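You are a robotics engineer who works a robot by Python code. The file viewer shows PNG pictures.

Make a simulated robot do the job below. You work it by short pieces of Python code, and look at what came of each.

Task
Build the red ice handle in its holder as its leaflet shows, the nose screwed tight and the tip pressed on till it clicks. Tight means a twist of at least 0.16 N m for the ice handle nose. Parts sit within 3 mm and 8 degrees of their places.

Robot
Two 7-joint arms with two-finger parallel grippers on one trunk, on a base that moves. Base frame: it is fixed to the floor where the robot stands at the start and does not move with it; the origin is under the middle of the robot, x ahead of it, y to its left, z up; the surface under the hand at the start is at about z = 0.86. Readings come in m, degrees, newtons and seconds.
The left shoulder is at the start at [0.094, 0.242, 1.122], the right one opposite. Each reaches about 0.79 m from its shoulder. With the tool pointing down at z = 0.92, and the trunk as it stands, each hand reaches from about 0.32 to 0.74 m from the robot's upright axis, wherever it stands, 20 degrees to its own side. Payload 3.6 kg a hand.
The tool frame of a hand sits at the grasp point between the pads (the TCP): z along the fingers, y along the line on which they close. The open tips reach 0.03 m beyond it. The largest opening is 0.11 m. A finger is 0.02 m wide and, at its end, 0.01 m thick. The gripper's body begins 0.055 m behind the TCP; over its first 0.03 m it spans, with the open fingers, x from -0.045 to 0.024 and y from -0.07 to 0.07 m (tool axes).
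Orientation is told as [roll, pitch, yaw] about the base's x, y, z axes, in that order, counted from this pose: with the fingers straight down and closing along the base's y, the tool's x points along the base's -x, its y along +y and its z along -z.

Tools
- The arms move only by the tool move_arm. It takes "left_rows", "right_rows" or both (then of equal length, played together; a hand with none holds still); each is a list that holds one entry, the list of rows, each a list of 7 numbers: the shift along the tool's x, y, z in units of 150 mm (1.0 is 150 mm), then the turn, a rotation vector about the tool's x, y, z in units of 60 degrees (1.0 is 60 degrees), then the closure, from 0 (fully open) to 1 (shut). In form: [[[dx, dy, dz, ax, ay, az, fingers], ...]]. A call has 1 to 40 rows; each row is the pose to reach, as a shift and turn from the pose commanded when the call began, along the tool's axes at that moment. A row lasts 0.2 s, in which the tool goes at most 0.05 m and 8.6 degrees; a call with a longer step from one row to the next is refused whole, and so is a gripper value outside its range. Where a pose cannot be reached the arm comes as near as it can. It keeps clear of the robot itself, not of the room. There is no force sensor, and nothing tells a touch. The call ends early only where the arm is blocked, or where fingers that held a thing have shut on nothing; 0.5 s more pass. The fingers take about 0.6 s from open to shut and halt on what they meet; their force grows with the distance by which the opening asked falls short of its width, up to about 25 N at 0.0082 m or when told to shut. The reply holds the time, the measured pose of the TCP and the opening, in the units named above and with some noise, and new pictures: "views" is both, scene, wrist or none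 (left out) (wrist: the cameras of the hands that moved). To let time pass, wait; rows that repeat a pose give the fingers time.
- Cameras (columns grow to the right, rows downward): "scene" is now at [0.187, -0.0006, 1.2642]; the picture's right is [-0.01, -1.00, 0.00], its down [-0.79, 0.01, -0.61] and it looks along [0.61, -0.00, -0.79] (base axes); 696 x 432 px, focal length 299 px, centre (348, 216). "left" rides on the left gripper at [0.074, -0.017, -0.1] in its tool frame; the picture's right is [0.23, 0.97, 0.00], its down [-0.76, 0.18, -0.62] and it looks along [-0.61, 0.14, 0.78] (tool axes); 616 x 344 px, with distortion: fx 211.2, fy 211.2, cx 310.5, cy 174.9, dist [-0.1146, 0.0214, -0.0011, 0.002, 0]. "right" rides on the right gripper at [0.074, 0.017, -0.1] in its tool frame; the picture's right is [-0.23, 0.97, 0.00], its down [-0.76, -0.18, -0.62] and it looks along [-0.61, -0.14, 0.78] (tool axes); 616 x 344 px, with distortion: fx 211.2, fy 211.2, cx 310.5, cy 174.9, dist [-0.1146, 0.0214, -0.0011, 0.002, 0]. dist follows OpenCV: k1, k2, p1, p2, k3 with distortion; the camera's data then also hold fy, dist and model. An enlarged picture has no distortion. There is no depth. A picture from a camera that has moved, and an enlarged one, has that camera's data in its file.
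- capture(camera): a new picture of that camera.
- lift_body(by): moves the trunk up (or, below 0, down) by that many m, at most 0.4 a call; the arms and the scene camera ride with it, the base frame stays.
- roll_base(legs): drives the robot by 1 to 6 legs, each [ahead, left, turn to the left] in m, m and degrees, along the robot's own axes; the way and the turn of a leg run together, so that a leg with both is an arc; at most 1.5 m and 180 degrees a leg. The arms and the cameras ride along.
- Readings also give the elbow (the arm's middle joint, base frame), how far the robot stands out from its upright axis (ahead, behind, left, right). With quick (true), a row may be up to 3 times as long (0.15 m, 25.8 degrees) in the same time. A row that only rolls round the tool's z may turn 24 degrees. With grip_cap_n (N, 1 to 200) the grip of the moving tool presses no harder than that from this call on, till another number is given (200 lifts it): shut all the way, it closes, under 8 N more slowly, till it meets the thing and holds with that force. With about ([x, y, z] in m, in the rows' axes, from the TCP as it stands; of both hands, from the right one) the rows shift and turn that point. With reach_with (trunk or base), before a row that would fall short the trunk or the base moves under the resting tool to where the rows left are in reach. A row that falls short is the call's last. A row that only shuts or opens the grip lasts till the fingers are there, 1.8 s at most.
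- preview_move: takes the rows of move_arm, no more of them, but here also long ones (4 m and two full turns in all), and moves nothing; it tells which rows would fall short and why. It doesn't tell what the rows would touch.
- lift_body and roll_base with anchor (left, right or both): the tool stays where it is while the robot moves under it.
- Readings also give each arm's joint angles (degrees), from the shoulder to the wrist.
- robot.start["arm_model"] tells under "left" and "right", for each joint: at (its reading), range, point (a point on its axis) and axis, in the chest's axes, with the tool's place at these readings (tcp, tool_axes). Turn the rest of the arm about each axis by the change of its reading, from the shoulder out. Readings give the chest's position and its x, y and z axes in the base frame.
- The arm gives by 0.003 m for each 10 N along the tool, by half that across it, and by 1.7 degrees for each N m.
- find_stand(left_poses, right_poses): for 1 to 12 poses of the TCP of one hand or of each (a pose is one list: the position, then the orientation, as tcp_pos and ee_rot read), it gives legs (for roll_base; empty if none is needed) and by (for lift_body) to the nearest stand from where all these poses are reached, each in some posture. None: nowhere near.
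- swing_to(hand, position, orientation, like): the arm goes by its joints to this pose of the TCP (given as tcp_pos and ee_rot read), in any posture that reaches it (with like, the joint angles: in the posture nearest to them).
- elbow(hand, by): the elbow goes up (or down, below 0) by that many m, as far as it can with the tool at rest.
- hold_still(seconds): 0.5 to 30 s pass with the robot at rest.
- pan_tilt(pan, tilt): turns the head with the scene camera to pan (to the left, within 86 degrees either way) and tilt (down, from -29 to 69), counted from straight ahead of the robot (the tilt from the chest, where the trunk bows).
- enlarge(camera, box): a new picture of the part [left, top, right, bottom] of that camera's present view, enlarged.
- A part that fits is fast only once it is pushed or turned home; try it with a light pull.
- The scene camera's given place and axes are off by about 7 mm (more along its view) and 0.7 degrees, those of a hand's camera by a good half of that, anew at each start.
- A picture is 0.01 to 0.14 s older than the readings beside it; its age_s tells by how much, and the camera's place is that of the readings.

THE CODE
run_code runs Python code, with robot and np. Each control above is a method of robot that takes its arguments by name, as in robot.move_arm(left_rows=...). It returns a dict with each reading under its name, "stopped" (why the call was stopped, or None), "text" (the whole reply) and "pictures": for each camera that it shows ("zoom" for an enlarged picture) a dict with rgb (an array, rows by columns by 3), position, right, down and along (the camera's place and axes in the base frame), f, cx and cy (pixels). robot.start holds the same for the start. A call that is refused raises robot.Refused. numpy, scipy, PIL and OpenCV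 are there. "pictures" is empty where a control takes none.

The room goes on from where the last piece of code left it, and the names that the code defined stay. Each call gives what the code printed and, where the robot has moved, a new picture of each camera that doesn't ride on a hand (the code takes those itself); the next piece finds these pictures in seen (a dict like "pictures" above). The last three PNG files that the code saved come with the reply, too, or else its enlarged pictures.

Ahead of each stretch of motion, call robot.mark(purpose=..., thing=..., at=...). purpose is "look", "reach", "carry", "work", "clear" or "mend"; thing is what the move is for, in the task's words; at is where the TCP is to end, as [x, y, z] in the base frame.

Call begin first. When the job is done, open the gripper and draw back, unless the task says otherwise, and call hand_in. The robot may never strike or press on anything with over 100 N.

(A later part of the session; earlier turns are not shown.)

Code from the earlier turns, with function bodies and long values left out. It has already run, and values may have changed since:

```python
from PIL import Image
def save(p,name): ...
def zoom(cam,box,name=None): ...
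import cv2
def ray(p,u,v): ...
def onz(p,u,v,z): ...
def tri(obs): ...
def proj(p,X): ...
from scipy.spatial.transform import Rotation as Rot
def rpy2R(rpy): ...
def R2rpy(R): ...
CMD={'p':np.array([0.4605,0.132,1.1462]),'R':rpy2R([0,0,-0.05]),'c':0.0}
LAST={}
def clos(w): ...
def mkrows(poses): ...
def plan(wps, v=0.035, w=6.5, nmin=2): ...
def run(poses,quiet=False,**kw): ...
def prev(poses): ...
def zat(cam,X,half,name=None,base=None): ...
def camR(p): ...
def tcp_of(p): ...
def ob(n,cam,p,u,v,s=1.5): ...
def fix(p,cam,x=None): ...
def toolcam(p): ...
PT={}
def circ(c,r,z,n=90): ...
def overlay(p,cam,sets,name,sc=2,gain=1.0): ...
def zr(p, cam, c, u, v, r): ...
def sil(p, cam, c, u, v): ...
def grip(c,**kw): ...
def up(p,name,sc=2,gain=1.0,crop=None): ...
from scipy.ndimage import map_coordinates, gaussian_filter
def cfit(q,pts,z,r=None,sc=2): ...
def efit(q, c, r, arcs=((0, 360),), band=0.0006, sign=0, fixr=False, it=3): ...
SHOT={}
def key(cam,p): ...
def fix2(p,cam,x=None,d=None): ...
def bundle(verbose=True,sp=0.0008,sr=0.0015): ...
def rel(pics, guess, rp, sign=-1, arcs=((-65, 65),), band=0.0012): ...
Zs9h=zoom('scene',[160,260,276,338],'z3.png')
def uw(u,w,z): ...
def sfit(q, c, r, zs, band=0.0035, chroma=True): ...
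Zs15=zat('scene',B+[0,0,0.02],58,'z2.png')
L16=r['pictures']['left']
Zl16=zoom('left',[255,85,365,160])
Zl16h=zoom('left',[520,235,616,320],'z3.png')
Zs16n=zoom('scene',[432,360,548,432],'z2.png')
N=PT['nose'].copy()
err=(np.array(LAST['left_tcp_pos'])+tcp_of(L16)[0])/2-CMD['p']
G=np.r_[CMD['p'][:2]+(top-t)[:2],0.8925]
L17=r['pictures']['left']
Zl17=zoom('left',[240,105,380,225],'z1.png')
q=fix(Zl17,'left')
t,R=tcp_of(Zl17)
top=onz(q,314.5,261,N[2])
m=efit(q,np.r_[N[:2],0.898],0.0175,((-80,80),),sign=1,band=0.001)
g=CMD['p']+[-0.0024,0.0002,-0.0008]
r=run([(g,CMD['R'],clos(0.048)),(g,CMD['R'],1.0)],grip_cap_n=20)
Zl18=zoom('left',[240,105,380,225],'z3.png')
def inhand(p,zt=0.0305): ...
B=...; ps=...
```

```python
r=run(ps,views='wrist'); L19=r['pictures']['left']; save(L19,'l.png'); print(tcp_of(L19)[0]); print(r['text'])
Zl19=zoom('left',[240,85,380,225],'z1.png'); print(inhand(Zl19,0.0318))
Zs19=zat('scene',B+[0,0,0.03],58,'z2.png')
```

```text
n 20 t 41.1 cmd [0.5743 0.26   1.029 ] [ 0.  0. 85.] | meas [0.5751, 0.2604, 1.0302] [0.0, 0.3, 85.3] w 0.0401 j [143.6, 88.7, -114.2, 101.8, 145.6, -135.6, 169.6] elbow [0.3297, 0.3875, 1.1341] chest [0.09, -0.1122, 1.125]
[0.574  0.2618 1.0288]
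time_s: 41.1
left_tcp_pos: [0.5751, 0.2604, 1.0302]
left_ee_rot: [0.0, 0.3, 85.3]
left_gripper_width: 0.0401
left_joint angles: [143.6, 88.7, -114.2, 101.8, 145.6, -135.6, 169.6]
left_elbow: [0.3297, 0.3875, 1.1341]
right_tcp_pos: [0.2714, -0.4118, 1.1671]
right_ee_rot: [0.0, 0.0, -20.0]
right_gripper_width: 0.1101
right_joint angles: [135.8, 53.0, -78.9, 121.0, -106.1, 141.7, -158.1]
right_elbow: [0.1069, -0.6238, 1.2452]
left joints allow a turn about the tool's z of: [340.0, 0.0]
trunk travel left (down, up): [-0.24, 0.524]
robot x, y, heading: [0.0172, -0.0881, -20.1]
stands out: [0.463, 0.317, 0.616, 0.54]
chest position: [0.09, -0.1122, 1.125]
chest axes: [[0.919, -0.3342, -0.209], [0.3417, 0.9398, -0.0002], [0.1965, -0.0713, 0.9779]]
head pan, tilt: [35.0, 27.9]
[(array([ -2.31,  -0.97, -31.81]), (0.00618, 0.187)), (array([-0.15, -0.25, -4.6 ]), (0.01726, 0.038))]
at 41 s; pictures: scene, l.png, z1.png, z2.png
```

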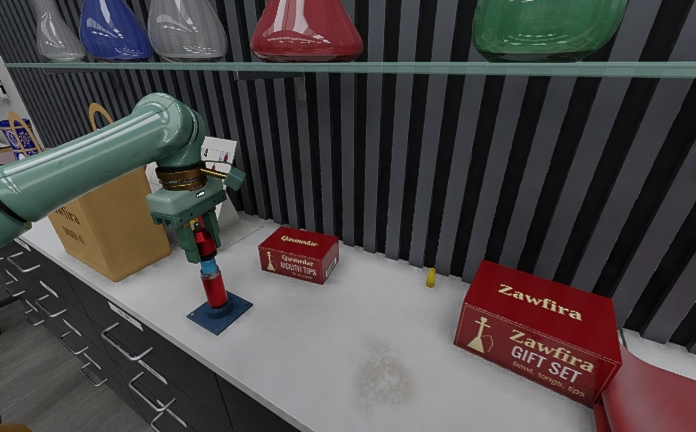

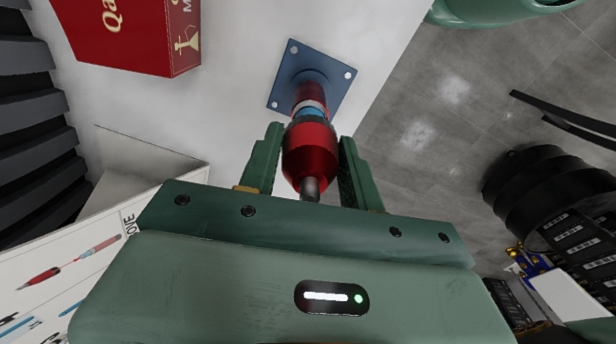

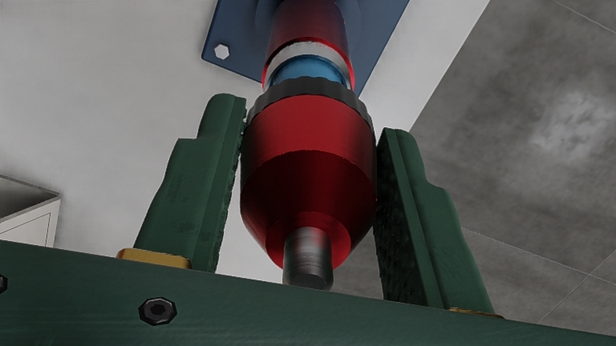

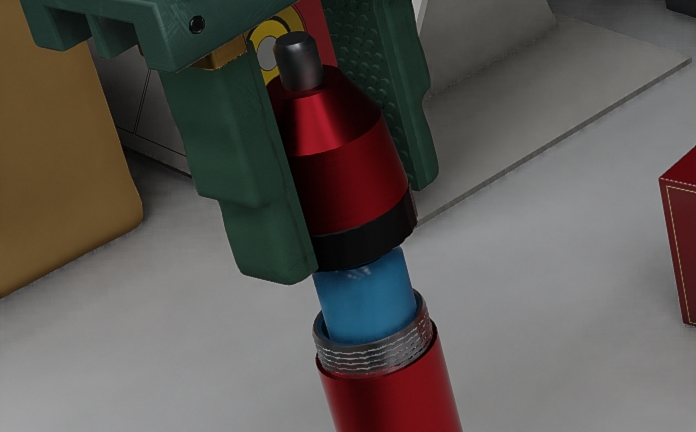

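```python
Zl19b=zoom('left',[275,85,345,135]); 
def nose_rel(zl,zlb,zs,show=True):
    t,R=tcp_of(zl); ql,qb,qs=fix(zl,'left'),fix(zlb,'left'),fix(zs,'scene')
    c=t+R@[0,0,-0.0046]
    nl=efit(ql,c,0.0174,((-75,75),),sign=1,band=0.001,fixr=True); ns=efit(qs,c,0.0174,((-25,75),),sign=0,band=0.0025,fixr=True)
    bl=efit(qb,B-[0,0,0.0115],0.0175,((-70,70),),sign=0,band=0.0015); 
    print('nose L',nl,'\nnose S',ns,'\nbody L',bl)
    print('L body',*sfit(qb,B,0.0175,[0.935,0.945,0.95],band=0.0025)); print('S body',*sfit(qs,B,0.0175,[0.935,0.94,0.945],band=0.0025)); print('S spigot',sfit(qs,B,0.0054,[t[2]+0.022,t[2]+0.026],band=0.0025)[1])
    return nl,ns
nl,ns=nose_rel(Zl19,Zl19b,Zs19)
qb=fix(Zl19b,'left'); qs=fix(Zs19,'scene')
print(efit(qb,B,0.0155,((-70,70),),sign=1,band=0.0015))
c=nl[0]
sets=[circ(B,0.0155,B[2]),circ(c,0.0174,c[2]),circ(c,0.0205,c[2]-0.039),circ(c,0.0043,c[2]+0.0272)]
overlay(Zl19b,'left',sets,'z1.png',gain=1.3); overlay(Zs19,'scene',sets,'z2.png',gain=1.5)
```

```text
nose L (array([0.5743, 0.2621, 1.0334]), 0.0174, 0.065) 
nose S (array([0.5747, 0.2619, 1.0334]), 0.0174, 0.009) 
body L (array([0.5741, 0.2623, 0.9535]), 0.01588, 0.083)
L body [-0.9896 -0.1438] [[ 0.935   0.     15.    ]
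 [ 0.945   0.75   16.75  ]
 [ 0.95    0.6429 16.7857]]
S body [-0.6992  0.715 ] [[ 0.935   0.4286 17.3571]
 [ 0.94    0.4286 17.3571]
 [ 0.945   0.3929 17.3929]]
S spigot [[1.0508 0.4643 5.5786]
 [1.0548 0.4286 5.4714]]
(array([0.5741, 0.2623, 0.965 ]), 0.0153, 0.003)
at 41 s; pictures: z1.png, z2.png
```

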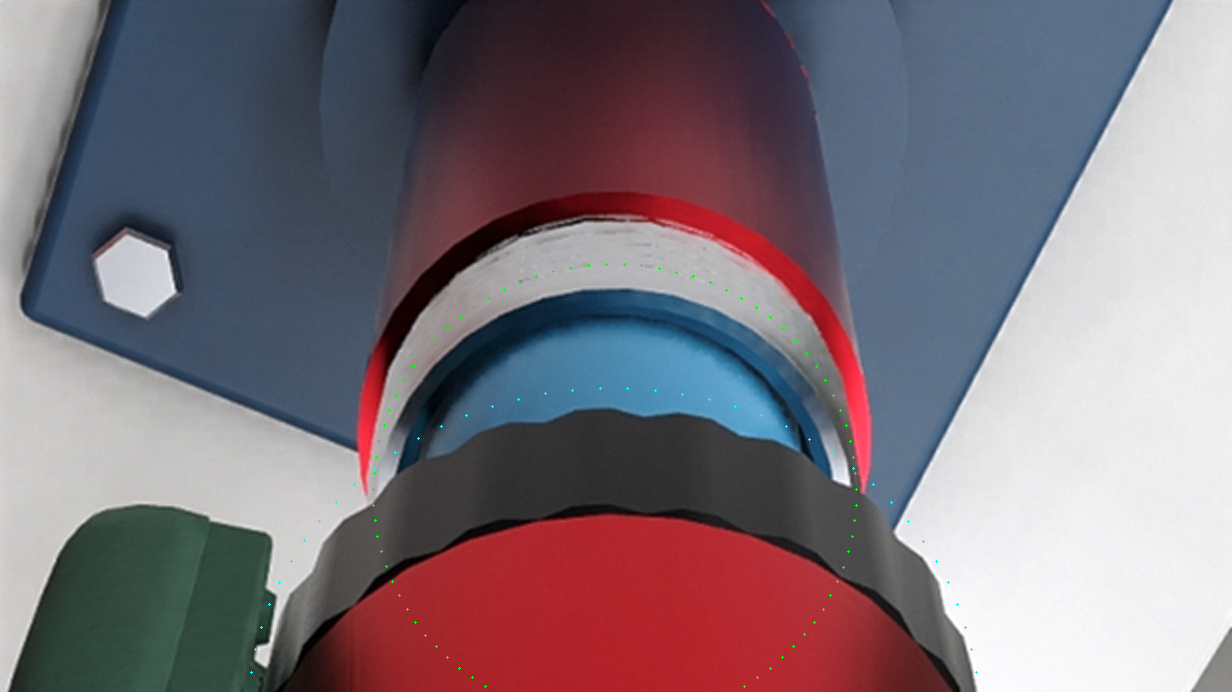

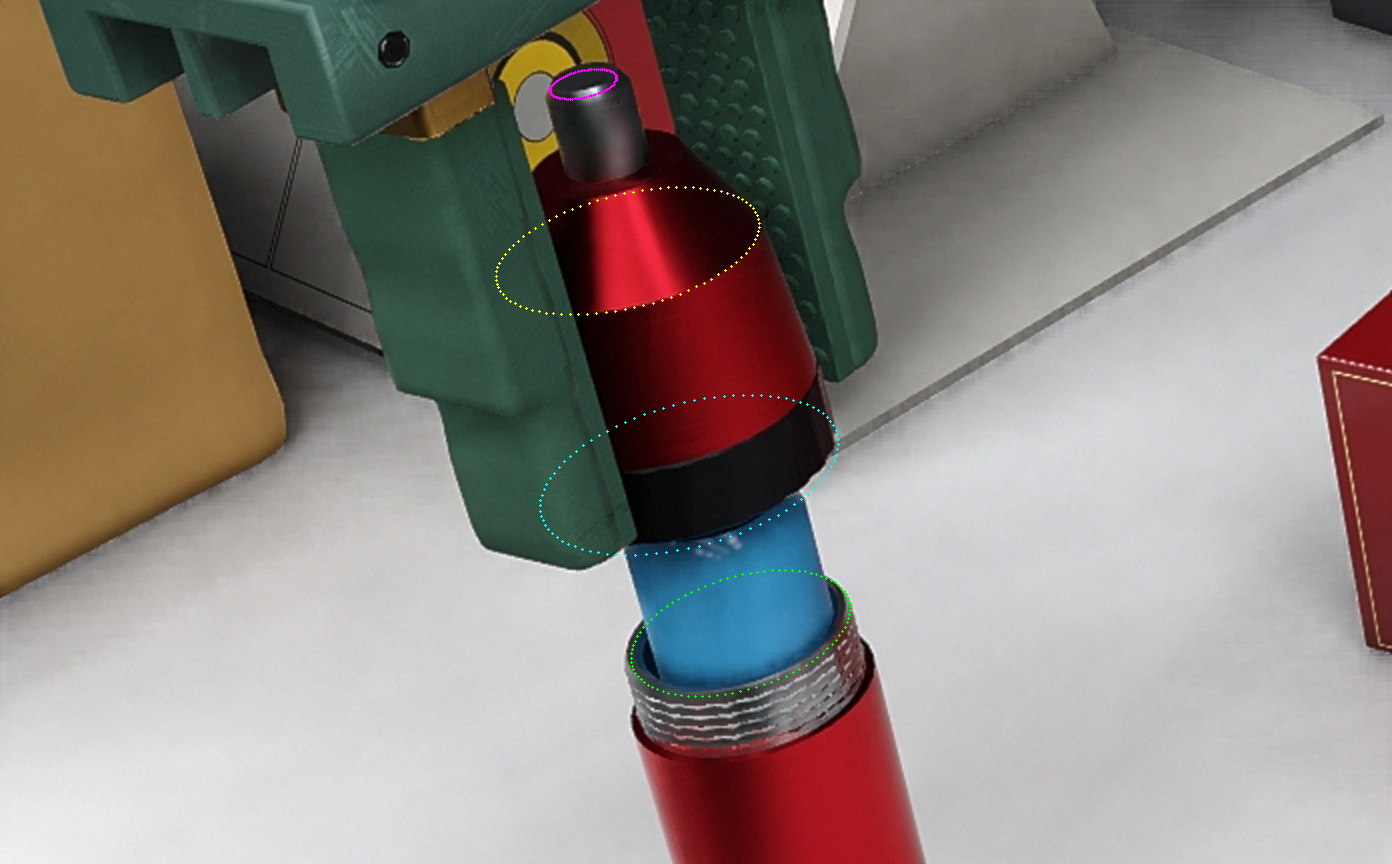

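```python
def shiftfix(zh):
    # re-aim the scene camera on the holder's bolt, so that heights compare between shots
    q=fix(zh,'scene'); q0=fix(Zs9h,'scene')
    g=np.linspace(-0.008,0.008,33); X=np.array([[PT['b1'][0]+a,PT['b1'][1]+b,PT['b1'][2]] for a in g for b in g])
    def samp(q,s): 
        uv=proj(q,X)+s-0.5; v=map_coordinates(q['rgb'][...,0].astype(float),[uv[:,1],uv[:,0]],order=1); return (v-v.mean())/v.std()
    s0=np.array([344,376])-proj(q0,PT['b1'])[0]; T=samp(q0,s0)
    best=max((((samp(q,np.array([a,b]))*T).mean(),a,b) for a in range(-9,10) for b in range(-9,10)))
    best=max((((samp(q,np.array([a,b]))*T).mean(),a,b) for a in best[1]+np.arange(-1,1.1,.2) for b in best[2]+np.arange(-1,1.1,.2)))
    return np.array(best[1:])/q['f'],best[0]
def sview(name=None,dz=0.02):
    zh=zoom('scene',[160,266,276,344]); s,sc=shiftfix(zh)
    z=zat('scene',B+[0,0,dz],58); q=fix(z,'scene'); q['cx']+=s[0]*q['f']; q['cy']+=s[1]*q['f']
    if name: up(z,name,gain=1.5)
    if sc<0.8: print('bolt match',sc)
    return q
q=sview(dz=0.03); print(sil(q,'none' ,B,0,0) if False else '', efit(q,B+[0,0,0.0684],0.0174,((-25,75),),band=0.0025,fixr=True))
Z_HOVER=CMD['p'][2]
a=CMD['p'].copy()
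r=run(plan([(a+[-0.0002,0.0002,-0.034],None,None)],v=0.008),views='none')
Zl20=zoom('left',[240,85,380,225],'z1.png'); print(tcp_of(Zl20)[0],inhand(Zl20,0.0318)[1])
Q20=sview('z2.png'); print(efit(Q20,B+[0,0,0.0684-0.034],0.0174,((-25,75),),band=0.004,fixr=True))
```

```text
(array([0.5745, 0.2613, 1.0334]), 0.0174, 0.016)
n 7 t 42.6 cmd [0.5741 0.2602 0.995 ] [ 0.  0. 85.] | meas [0.5735, 0.2591, 0.9945] [0.0, 0.3, 85.2] w 0.0401 j [139.7, 90.6, -115.6, 104.1, 138.0, -127.1, 164.2] elbow [0.3179, 0.3909, 1.1242] chest [0.09, -0.1122, 1.125]
[0.5714 0.26   0.996 ] (array([-0.08, -0.29, -4.6 ]), (0.01721, 0.033))
(array([0.573 , 0.2603, 0.9994]), 0.0174, 0.002)
at 43 s; pictures: scene, z1.png, z2.png
```

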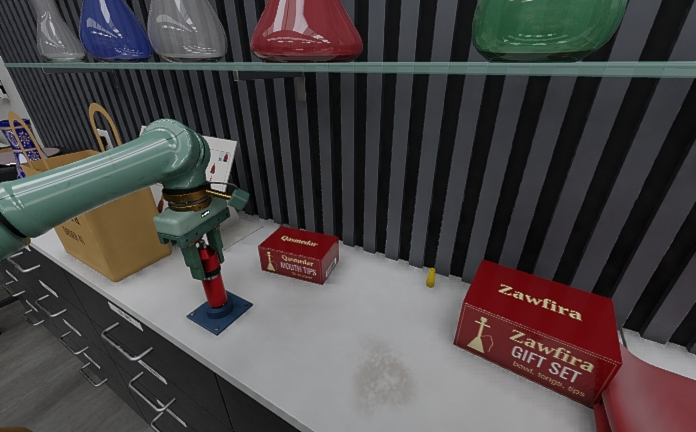

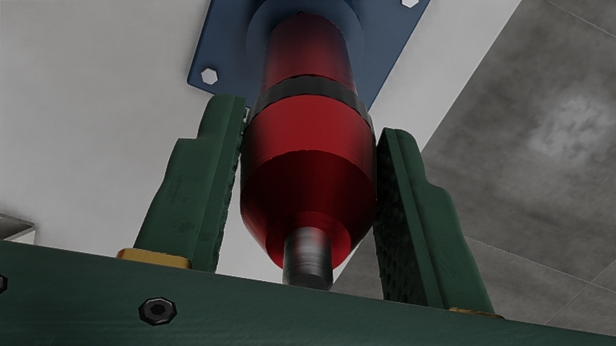

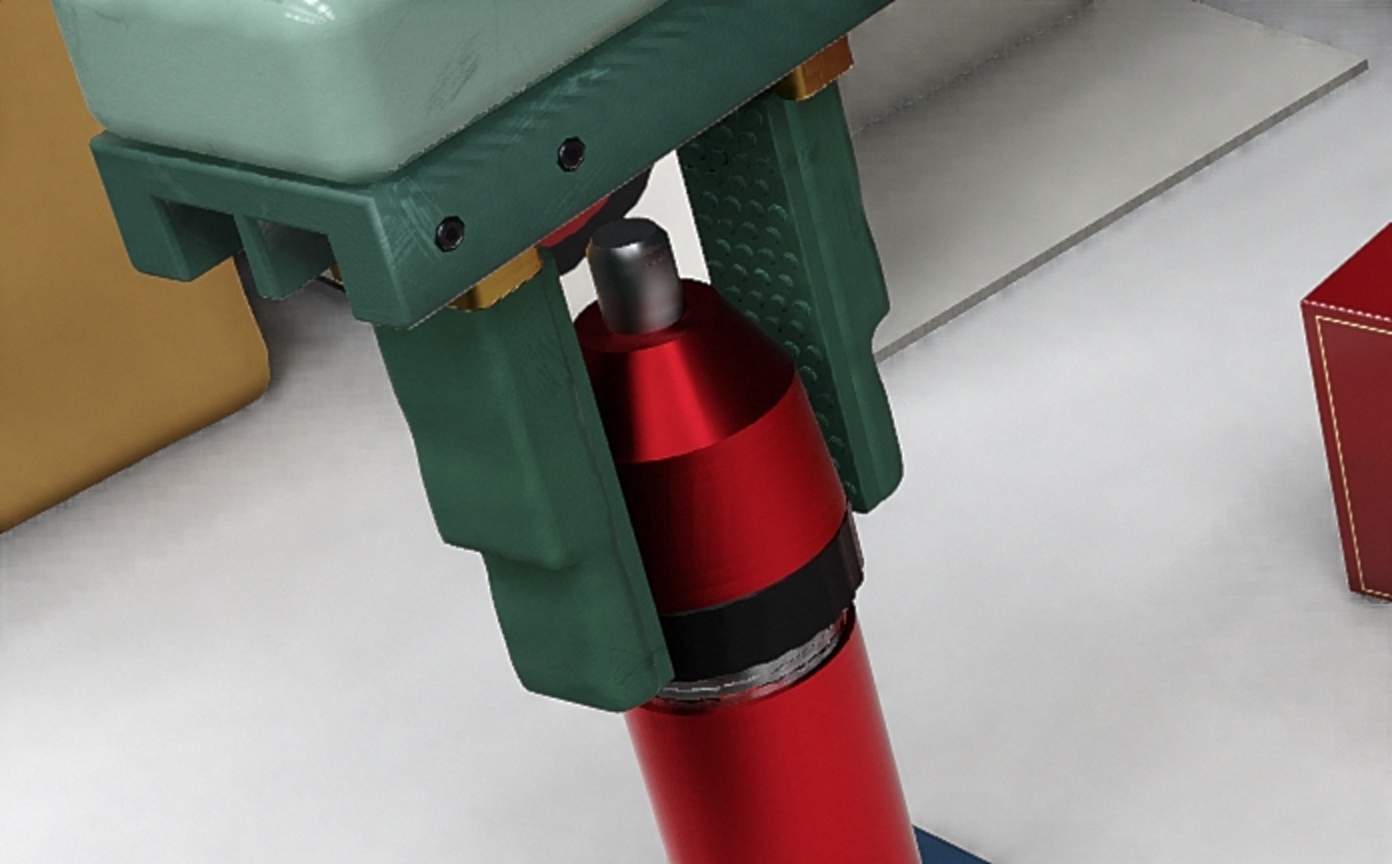

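```python
def zaxis(q,c):
    d=B-q['position']; h=np.linalg.norm(d[:2]); al=(c-B)[:2]@d[:2]/h; lat=(c-B)[:2]@np.array([-d[1],d[0]])/h
    return round(float(c[2]-al*d[2]/h),5),round(float(lat)*1000,2)
def nose_z(q,zg,arcs=((-25,75),)):
    m=efit(q,np.r_[B[:2],zg],0.0174,arcs,band=0.004,fixr=True); m=efit(q,m[0],0.0174,arcs,band=0.001,fixr=True); return zaxis(q,m[0]),m[2]
print(nose_z(Q20,0.999))
robot.mark(purpose='work',thing='ice handle nose',at=[float(B[0]),float(B[1]),0.989])
a=CMD['p'].copy()
r=run([(a+[0.0003,0.0002,-0.002],CMD['R'],1.0),(a+[0.0006,0.0004,-0.0035],CMD['R'],1.0)],views='none')
Zl21=zoom('left',[240,85,380,225]); print(tcp_of(Zl21)[0],inhand(Zl21,0.0318)[1])
Q21=sview('z2.png'); print(nose_z(Q21,0.9965))
```

```text
((0.99854, 0.35), 0.061)
n 2 t 43.3 cmd [0.5747 0.2606 0.9915] [ 0.  0. 85.] | meas [0.5741, 0.2607, 0.9933] [0.1, 0.4, 85.2] w 0.0401 j [139.5, 90.5, -115.7, 103.5, 137.7, -126.6, 163.5] elbow [0.3204, 0.393, 1.1295] chest [0.0896, -0.1125, 1.1251]
[0.572  0.2607 0.9958] (array([ 0.02, -0.04, -4.6 ]), (0.01724, 0.038))
((0.99749, 0.19), 0.069)
at 43 s; pictures: scene, z2.png
```

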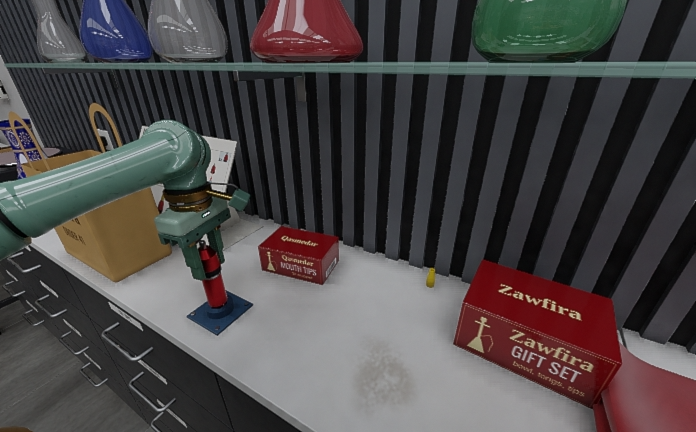

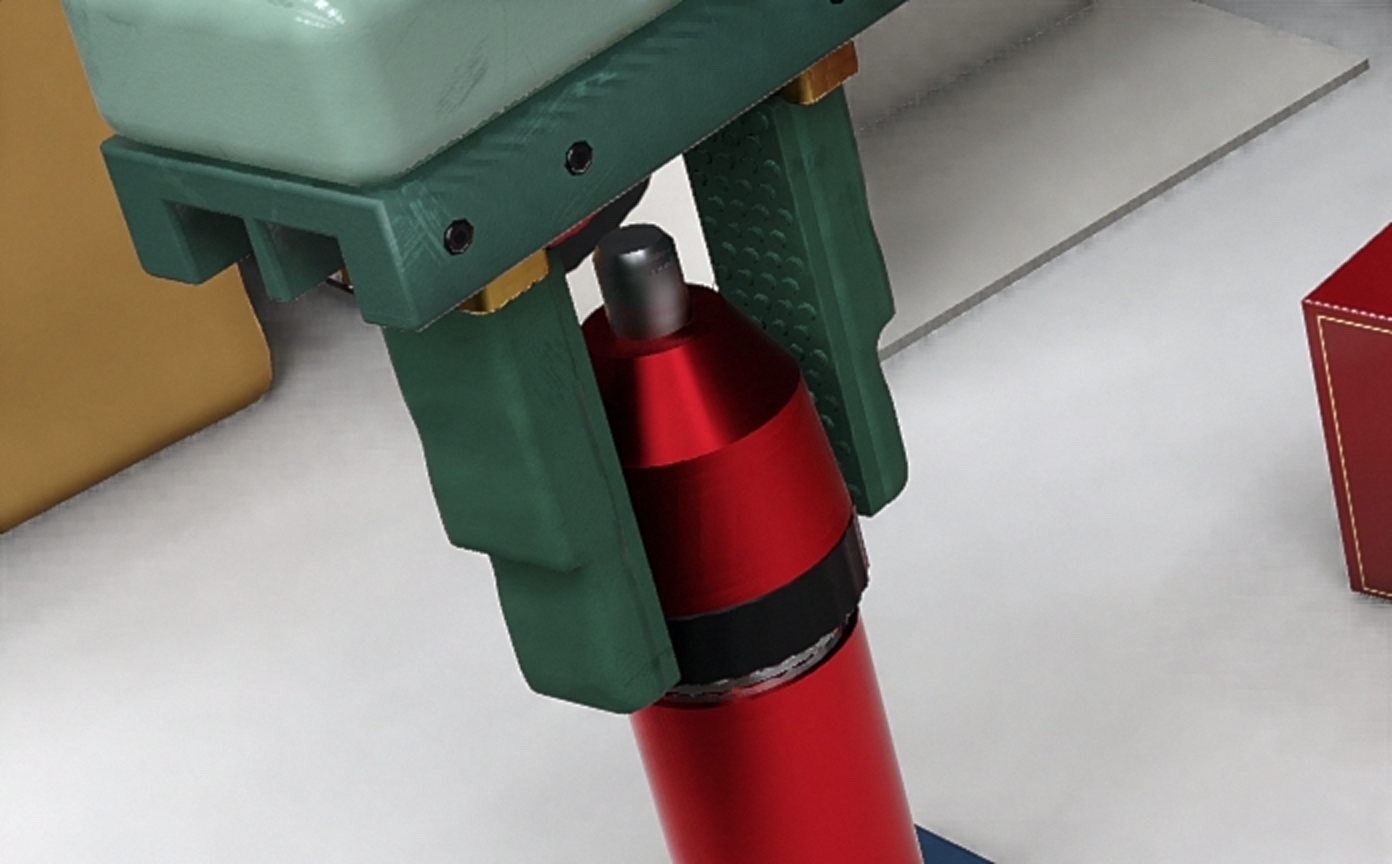

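```python
def roll(deg,dz=0,c=None,step=20,dp=(0,0)):
    n=int(np.ceil(abs(deg)/step))+2
    w=np.ones(n); w[0]=w[-1]=0.3; 
    if n>3: w[1]=w[-2]=0.7
    s=np.cumsum(w)/w.sum(); c=CMD['c'] if c is None else c
    return [(CMD['p']+np.array([dp[0],dp[1],dz])*k,CMD['R']@Rot.from_euler('z',deg*k,degrees=True).as_matrix(),c) for k in s]
try:
    r=run(roll(330,-0.001),grip_cap_n=12,views='wrist')
except robot.Refused as e:
    print('refused',e); r=run(roll(330),grip_cap_n=12,views='wrist')
L22=r['pictures']['left']; save(L22,'l.png'); print(r.get("left joints allow a turn about the tool's z of"))
Zl22=zoom('left',[240,85,380,225],'z1.png'); print(tcp_of(Zl22)[0],inhand(Zl22,0.0318)[1])
Q22=sview('z2.png'); print(nose_z(Q22,0.9955,((-60,60),)))
```

```text
n 19 t 47.4 cmd [0.5747 0.2606 0.9905] [  0.   0. 115.] | meas [0.5747, 0.2614, 0.9902] [0.4, 0.3, 114.8] w 0.0402 j [115.3, 90.2, -92.2, 103.2, 137.4, -125.9, -167.5] elbow [0.3224, 0.3912, 1.1243] chest [0.0895, -0.1124, 1.1251]
[0.0, -340.0]
[0.574  0.2617 0.9921] (array([-0.37,  0.12, -4.6 ]), (0.01728, 0.034))
((0.99615, -0.42), 0.233)
at 47 s; pictures: scene, l.png, z1.png, z2.png
```

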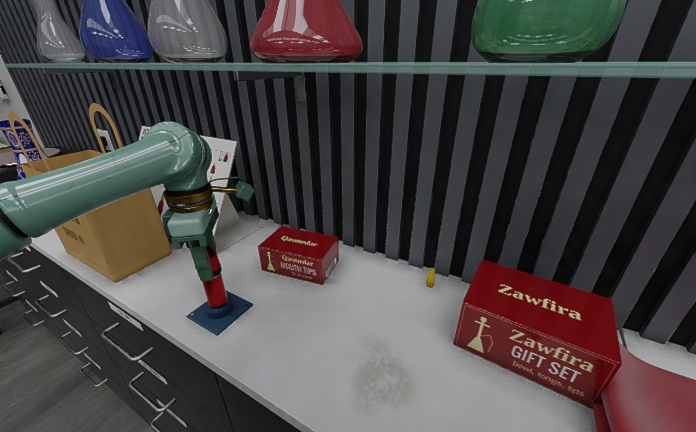

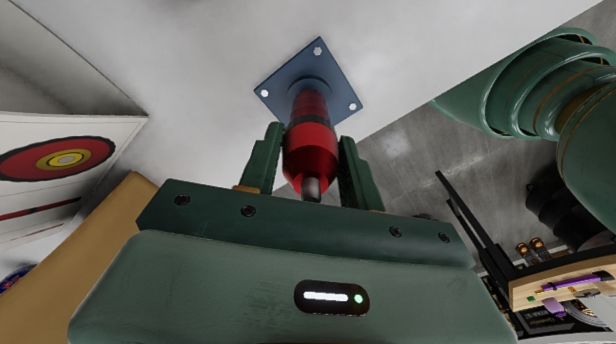

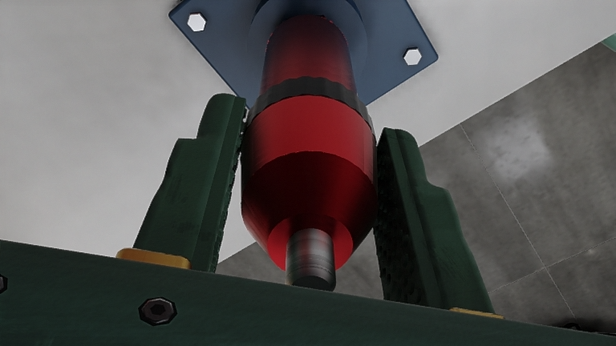

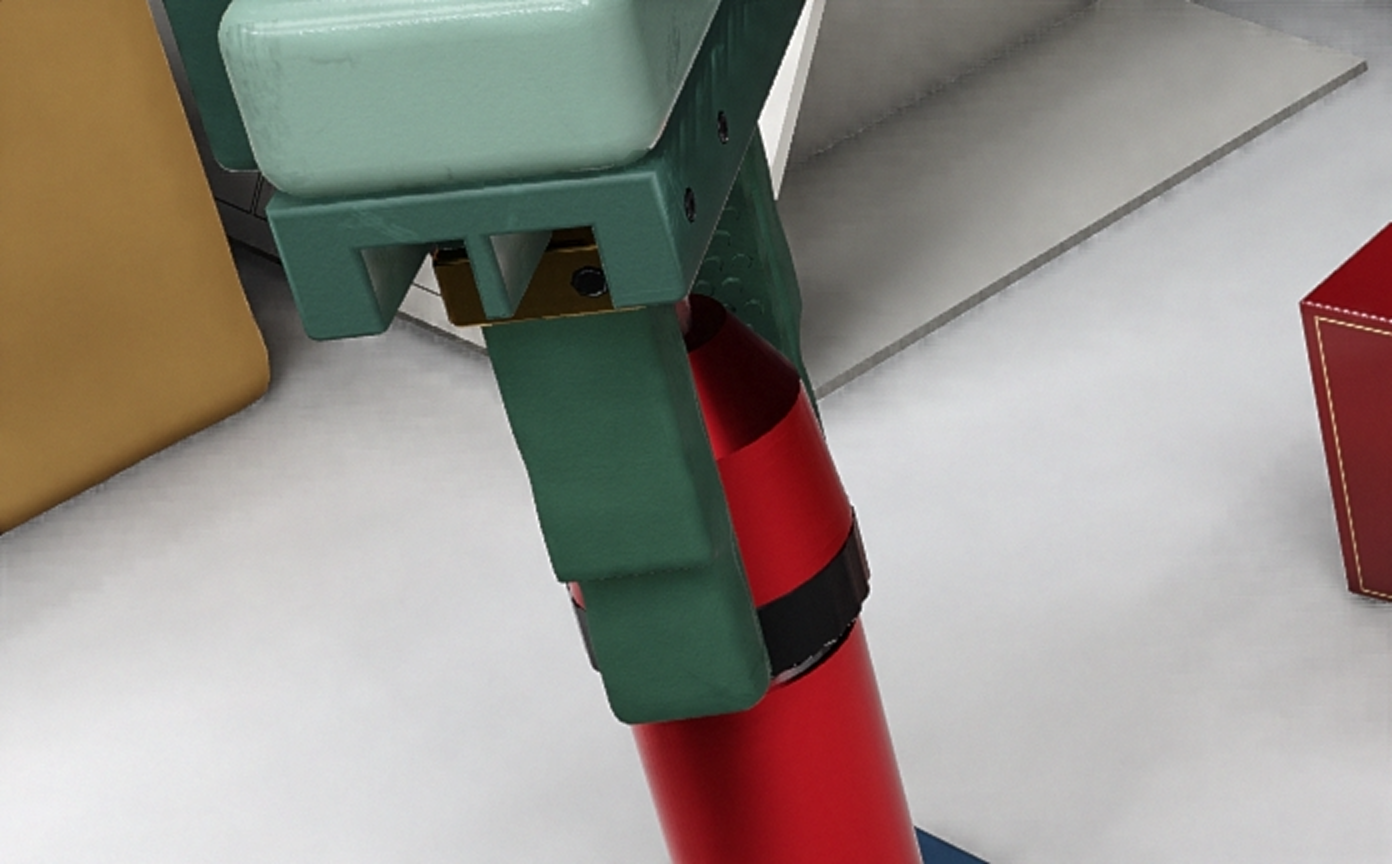

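```python
print(nose_z(Q22,0.9955,((15,80),)),nose_z(Q21,0.9975,((15,80),)))
def ringstrip(p):
    # unroll the knurled ring as the hand camera sees it
    q=fix(toolcam(p),'left'); a=np.radians(np.linspace(-70,50,480)); z=np.linspace(0.040,0.016,100)
    X=np.array([[0.0203*np.cos(t),0.0203*np.sin(t),k] for k in z for t in a]); uv=proj(q,X)-0.5
    return np.stack([map_coordinates(p['rgb'][...,c].astype(float),[uv[:,1],uv[:,0]],order=3) for c in range(3)],-1).reshape(100,480,3)
def strips(ps,name):
    im=np.vstack([ringstrip(p) for p in ps]); im=(np.clip(im/160,0,1)**0.7*255).astype(np.uint8); Image.fromarray(cv2.resize(im,None,fx=2,fy=2)).save(name)
Zl22r=zoom('left',[275,100,345,145])
strips([Zl19,Zl21,Zl22,Zl22r],'z1.png')
zl=zoom('left',[0,185,95,265]); up(zl,'z2.png',gain=1.5)
```

```text
((0.99598, -0.1), 0.035) ((0.99747, 0.07), 0.056)
at 47 s; pictures: z1.png, z2.png
```

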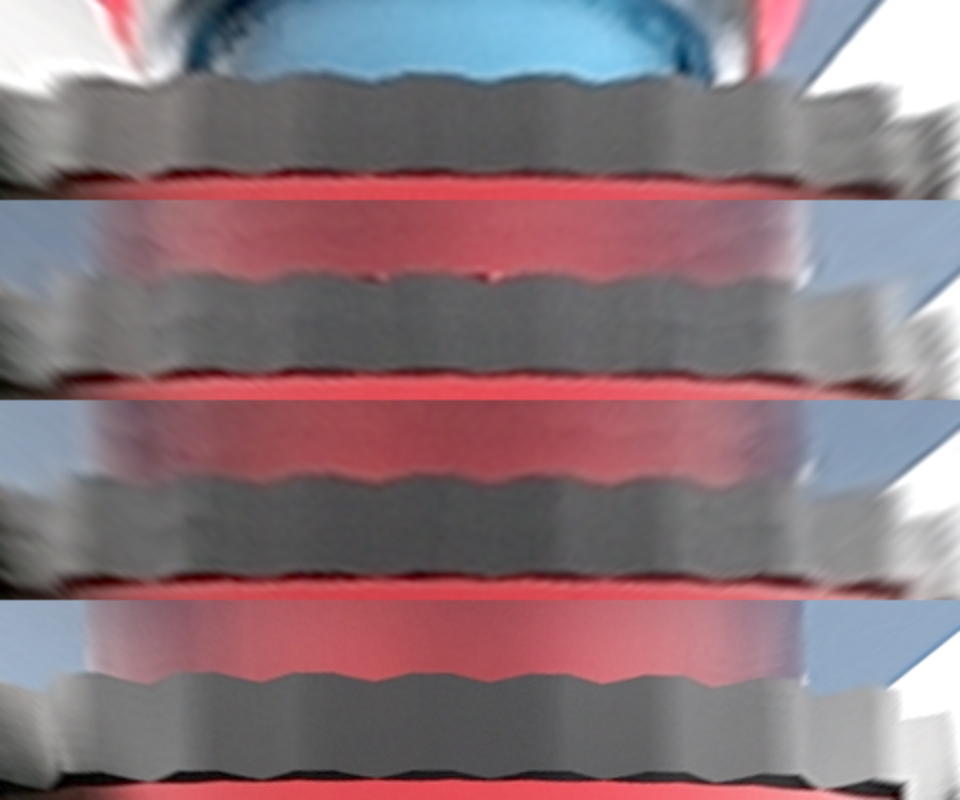

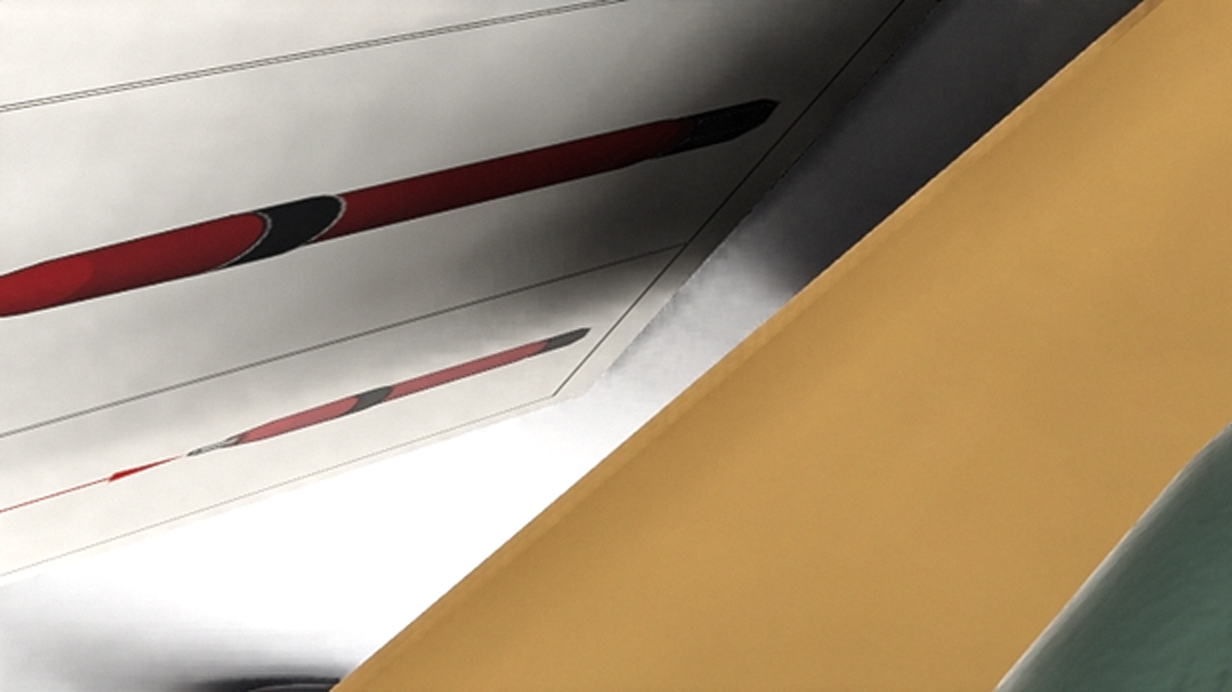

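```python
def rewind(deg,dz=0):
    c=clos(0.056)
    return [(CMD['p'].copy(),CMD['R'].copy(),c)]+roll(-deg,dz,c=c,step=22)
r=run(rewind(330),views='none')
Zl23=zoom('left',[240,85,380,225],'z1.png'); Zl23r=zoom('left',[275,100,345,145]); print(tcp_of(Zl23)[0],inhand(Zl23,0.0318)[1])
Q23=sview('z2.png'); print(nose_z(Q23,0.9955,((15,80),)),nose_z(Q23,0.9955))
```

```text
n 18 t 51.8 cmd [0.5747 0.2606 0.9905] [ 0.  0. 85.] | meas [0.5763, 0.2628, 0.9903] [0.1, 0.0, 85.4] w 0.056 j [93.6, 90.4, -70.7, 103.6, 136.7, -125.3, 162.9] elbow [0.3225, 0.3919, 1.1279] chest [0.0899, -0.1122, 1.125]
[0.5736 0.2618 0.9922] (array([-0.29,  0.68, -4.6 ]), (0.01752, 0.034))
((0.9959, -0.14), 0.038) ((0.99582, -0.06), 0.064)
at 52 s; pictures: scene, z1.png, z2.png
```

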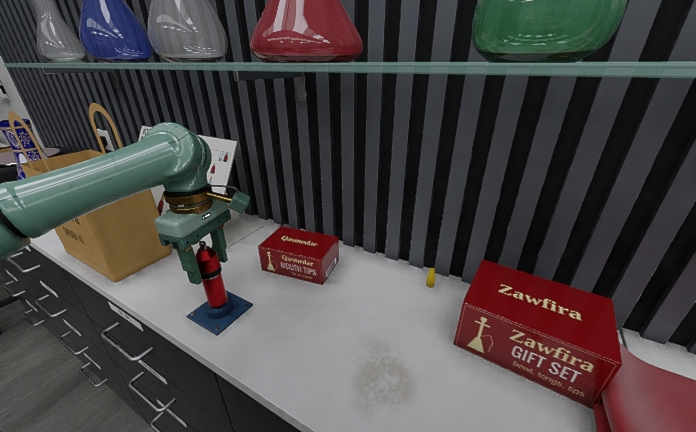

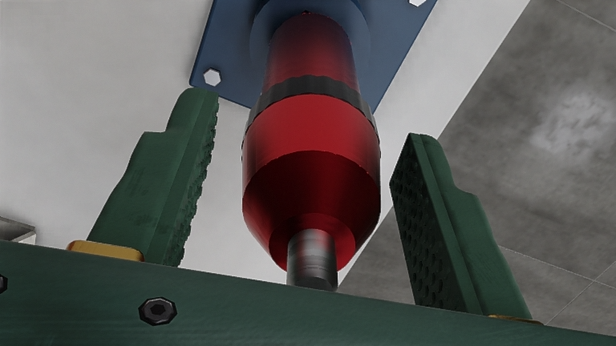

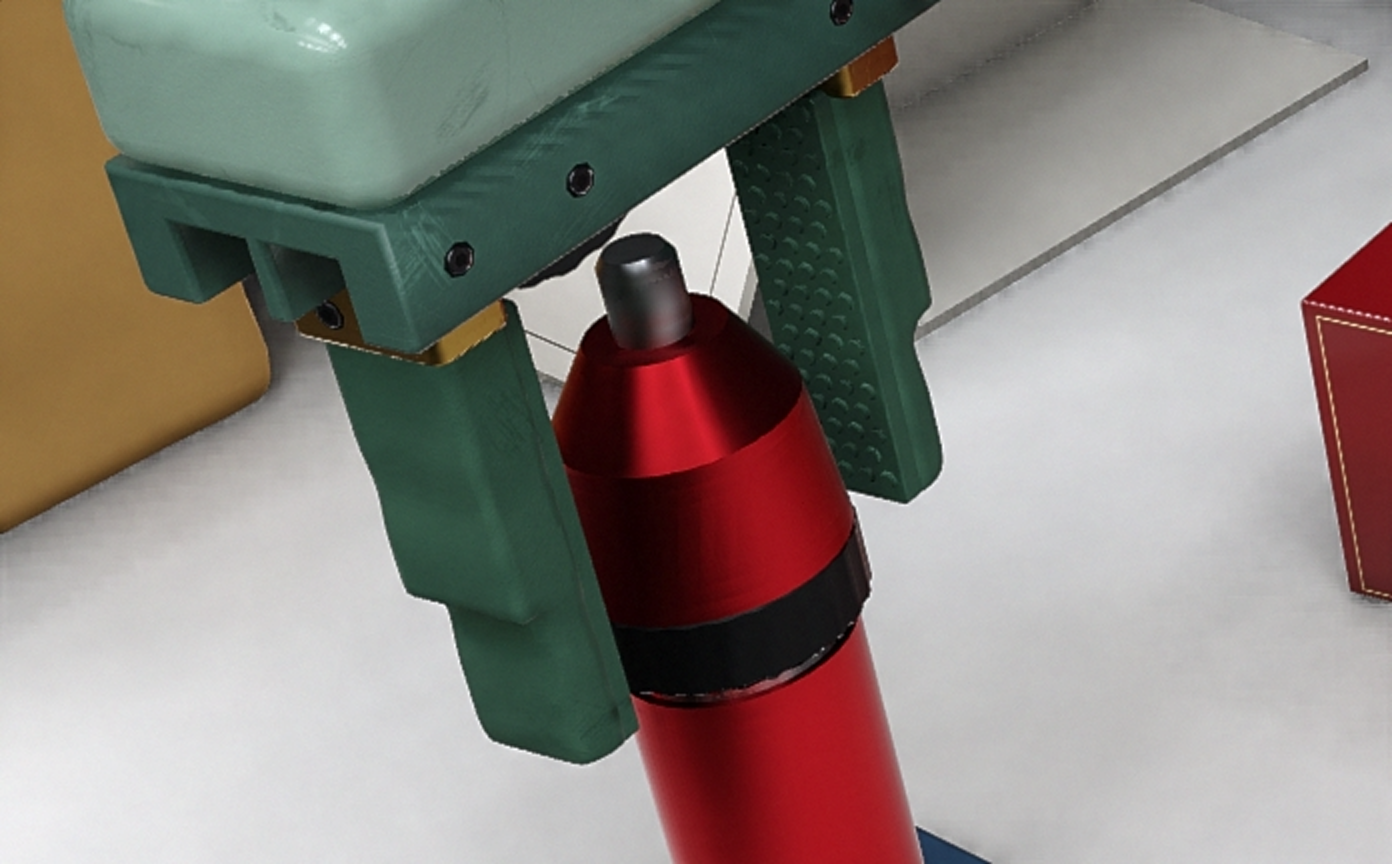

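```python
r=run([(CMD['p']+[-0.0004,0,0],CMD['R'],1.0)],grip_cap_n=12)
Zl24r=zoom('left',[275,100,345,145])
r=run(roll(330,-0.0017),views='none')
Zl25=zoom('left',[240,85,380,225]); Zl25r=zoom('left',[275,100,345,145]); print(tcp_of(Zl25)[0],R2rpy(tcp_of(Zl25)[1]),R2rpy(tcp_of(Zl22)[1]),inhand(Zl25,0.0318)[1])
Q25=sview('z2.png'); print(nose_z(Q25,0.994,((15,80),)))
strips([Zl23r,Zl24r,Zl25r],'z1.png')
```

```text
n 1 t 53.3 cmd [0.5743 0.2606 0.9905] [ 0.  0. 85.] | meas [0.5755, 0.2605, 0.9912] [0.3, 0.3, 85.2] w 0.0401 j [93.5, 90.5, -70.7, 103.6, 137.0, -125.2, 162.6] elbow [0.3245, 0.3949, 1.1235] chest [0.0899, -0.1122, 1.125]
n 19 t 57.4 cmd [0.5743 0.2606 0.9888] [  0.   0. 115.] | meas [0.5746, 0.2614, 0.9878] [0.4, 0.1, 114.8] w 0.0401 j [80.6, 90.5, -58.2, 103.5, 136.5, -124.6, -168.2] elbow [0.3239, 0.3915, 1.1259] chest [0.0897, -0.1123, 1.125]
[0.5732 0.2613 0.9879] [  0.4244  -0.0192 114.7517] [  0.5804   0.0425 114.751 ] (array([ 0.04,  0.18, -4.6 ]), (0.01745, 0.033))
((0.99424, -0.53), 0.059)
at 57 s; pictures: scene, z2.png, z1.png
```

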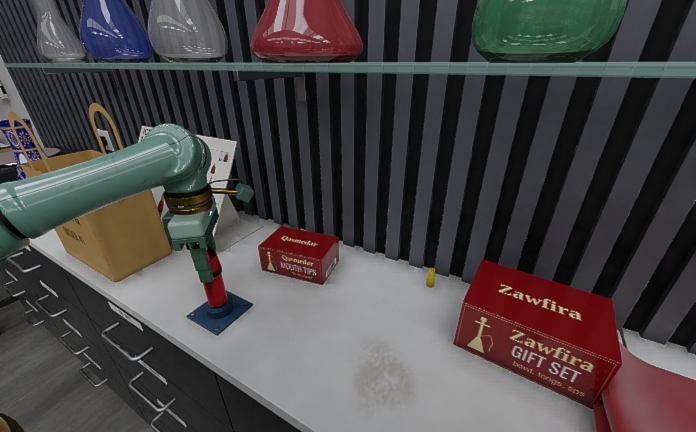

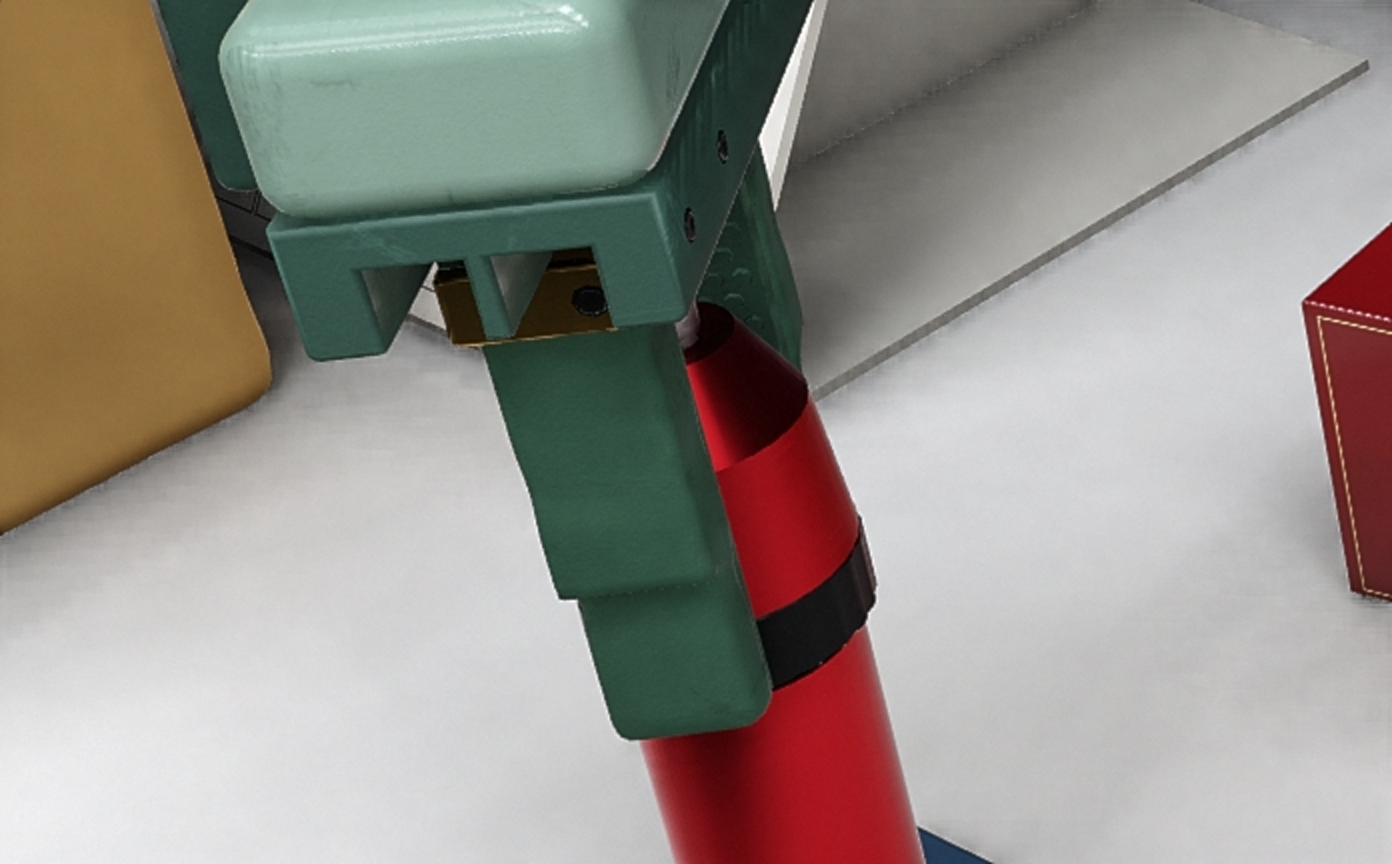

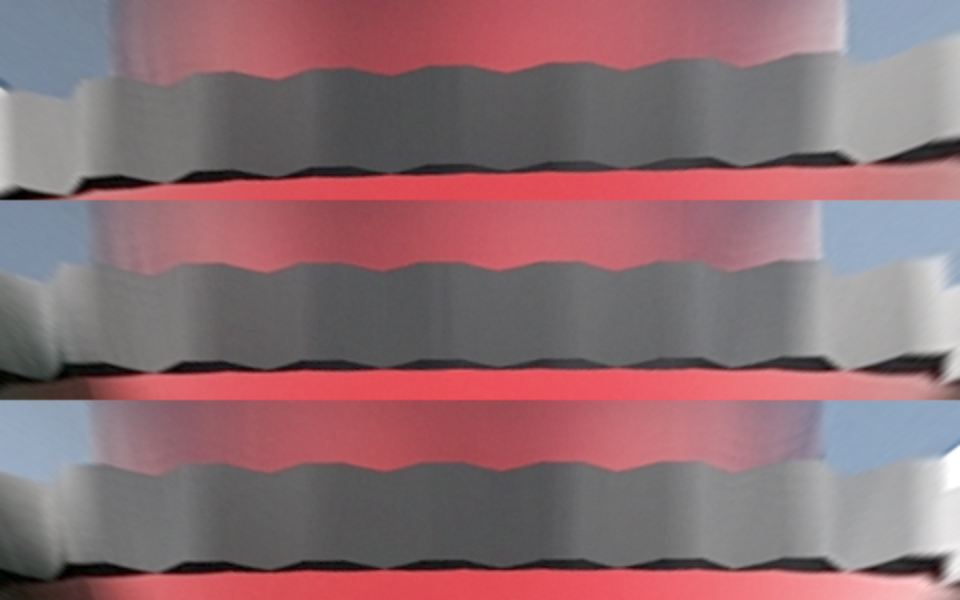

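```python
r=run(rewind(330),views='none')
Zl26=zoom('left',[240,85,380,225]); print(inhand(Zl26,0.0318)[1]); Q26=sview(); print(nose_z(Q26,0.994))
r=grip(1.0,grip_cap_n=12)
Zl27r=zoom('left',[275,100,345,145]); print(R2rpy(tcp_of(Zl27r)[1]))
r=run(roll(187,-0.0008),views='none')
Zl28r=zoom('left',[275,100,345,145]); print(tcp_of(Zl28r)[0],R2rpy(tcp_of(Zl28r)[1]))
Q28=sview('z2.png'); print(nose_z(Q28,0.993,((-15,80),)))
strips([Zl27r,Zl28r],'z1.png')
```

```text
n 18 t 61.7 cmd [0.5743 0.2606 0.9888] [ 0.  0. 85.] | meas [0.5746, 0.2611, 0.9893] [0.2, 0.2, 84.9] w 0.0562 j [65.9, 90.6, -43.5, 103.6, 136.6, -124.5, 162.0] elbow [0.3213, 0.3951, 1.1309] chest [0.0898, -0.1123, 1.125]
(array([-0.16,  0.1 , -4.6 ]), (0.01738, 0.034))
((0.99394, -0.07), 0.064)
n 1 t 63.1 cmd [0.5743 0.2606 0.9888] [ 0.  0. 85.] | meas [0.5747, 0.2606, 0.9888] [0.1, 0.1, 85.0] w 0.0403 j [65.8, 90.6, -43.5, 103.8, 136.4, -124.4, 162.2] elbow [0.3213, 0.3951, 1.1309] chest [0.09, -0.1123, 1.125]
[ 0.2803 -0.1452 85.1202]
n 12 t 65.9 cmd [0.5743 0.2606 0.988 ] [   0.    0. -102.] | meas [0.5743, 0.2613, 0.9878] [-0.1, -0.1, -102.0] w 0.0403 j [62.5, 90.9, -40.5, 103.9, 136.1, -123.6, -25.5] elbow [0.3206, 0.3956, 1.1295] chest [0.0901, -0.1121, 1.125]
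[0.5731 0.2603 0.9896] [  -0.0982   -0.2335 -101.8732]
((0.99253, -0.14), 0.061)
at 66 s; pictures: scene, z2.png, z1.png
```

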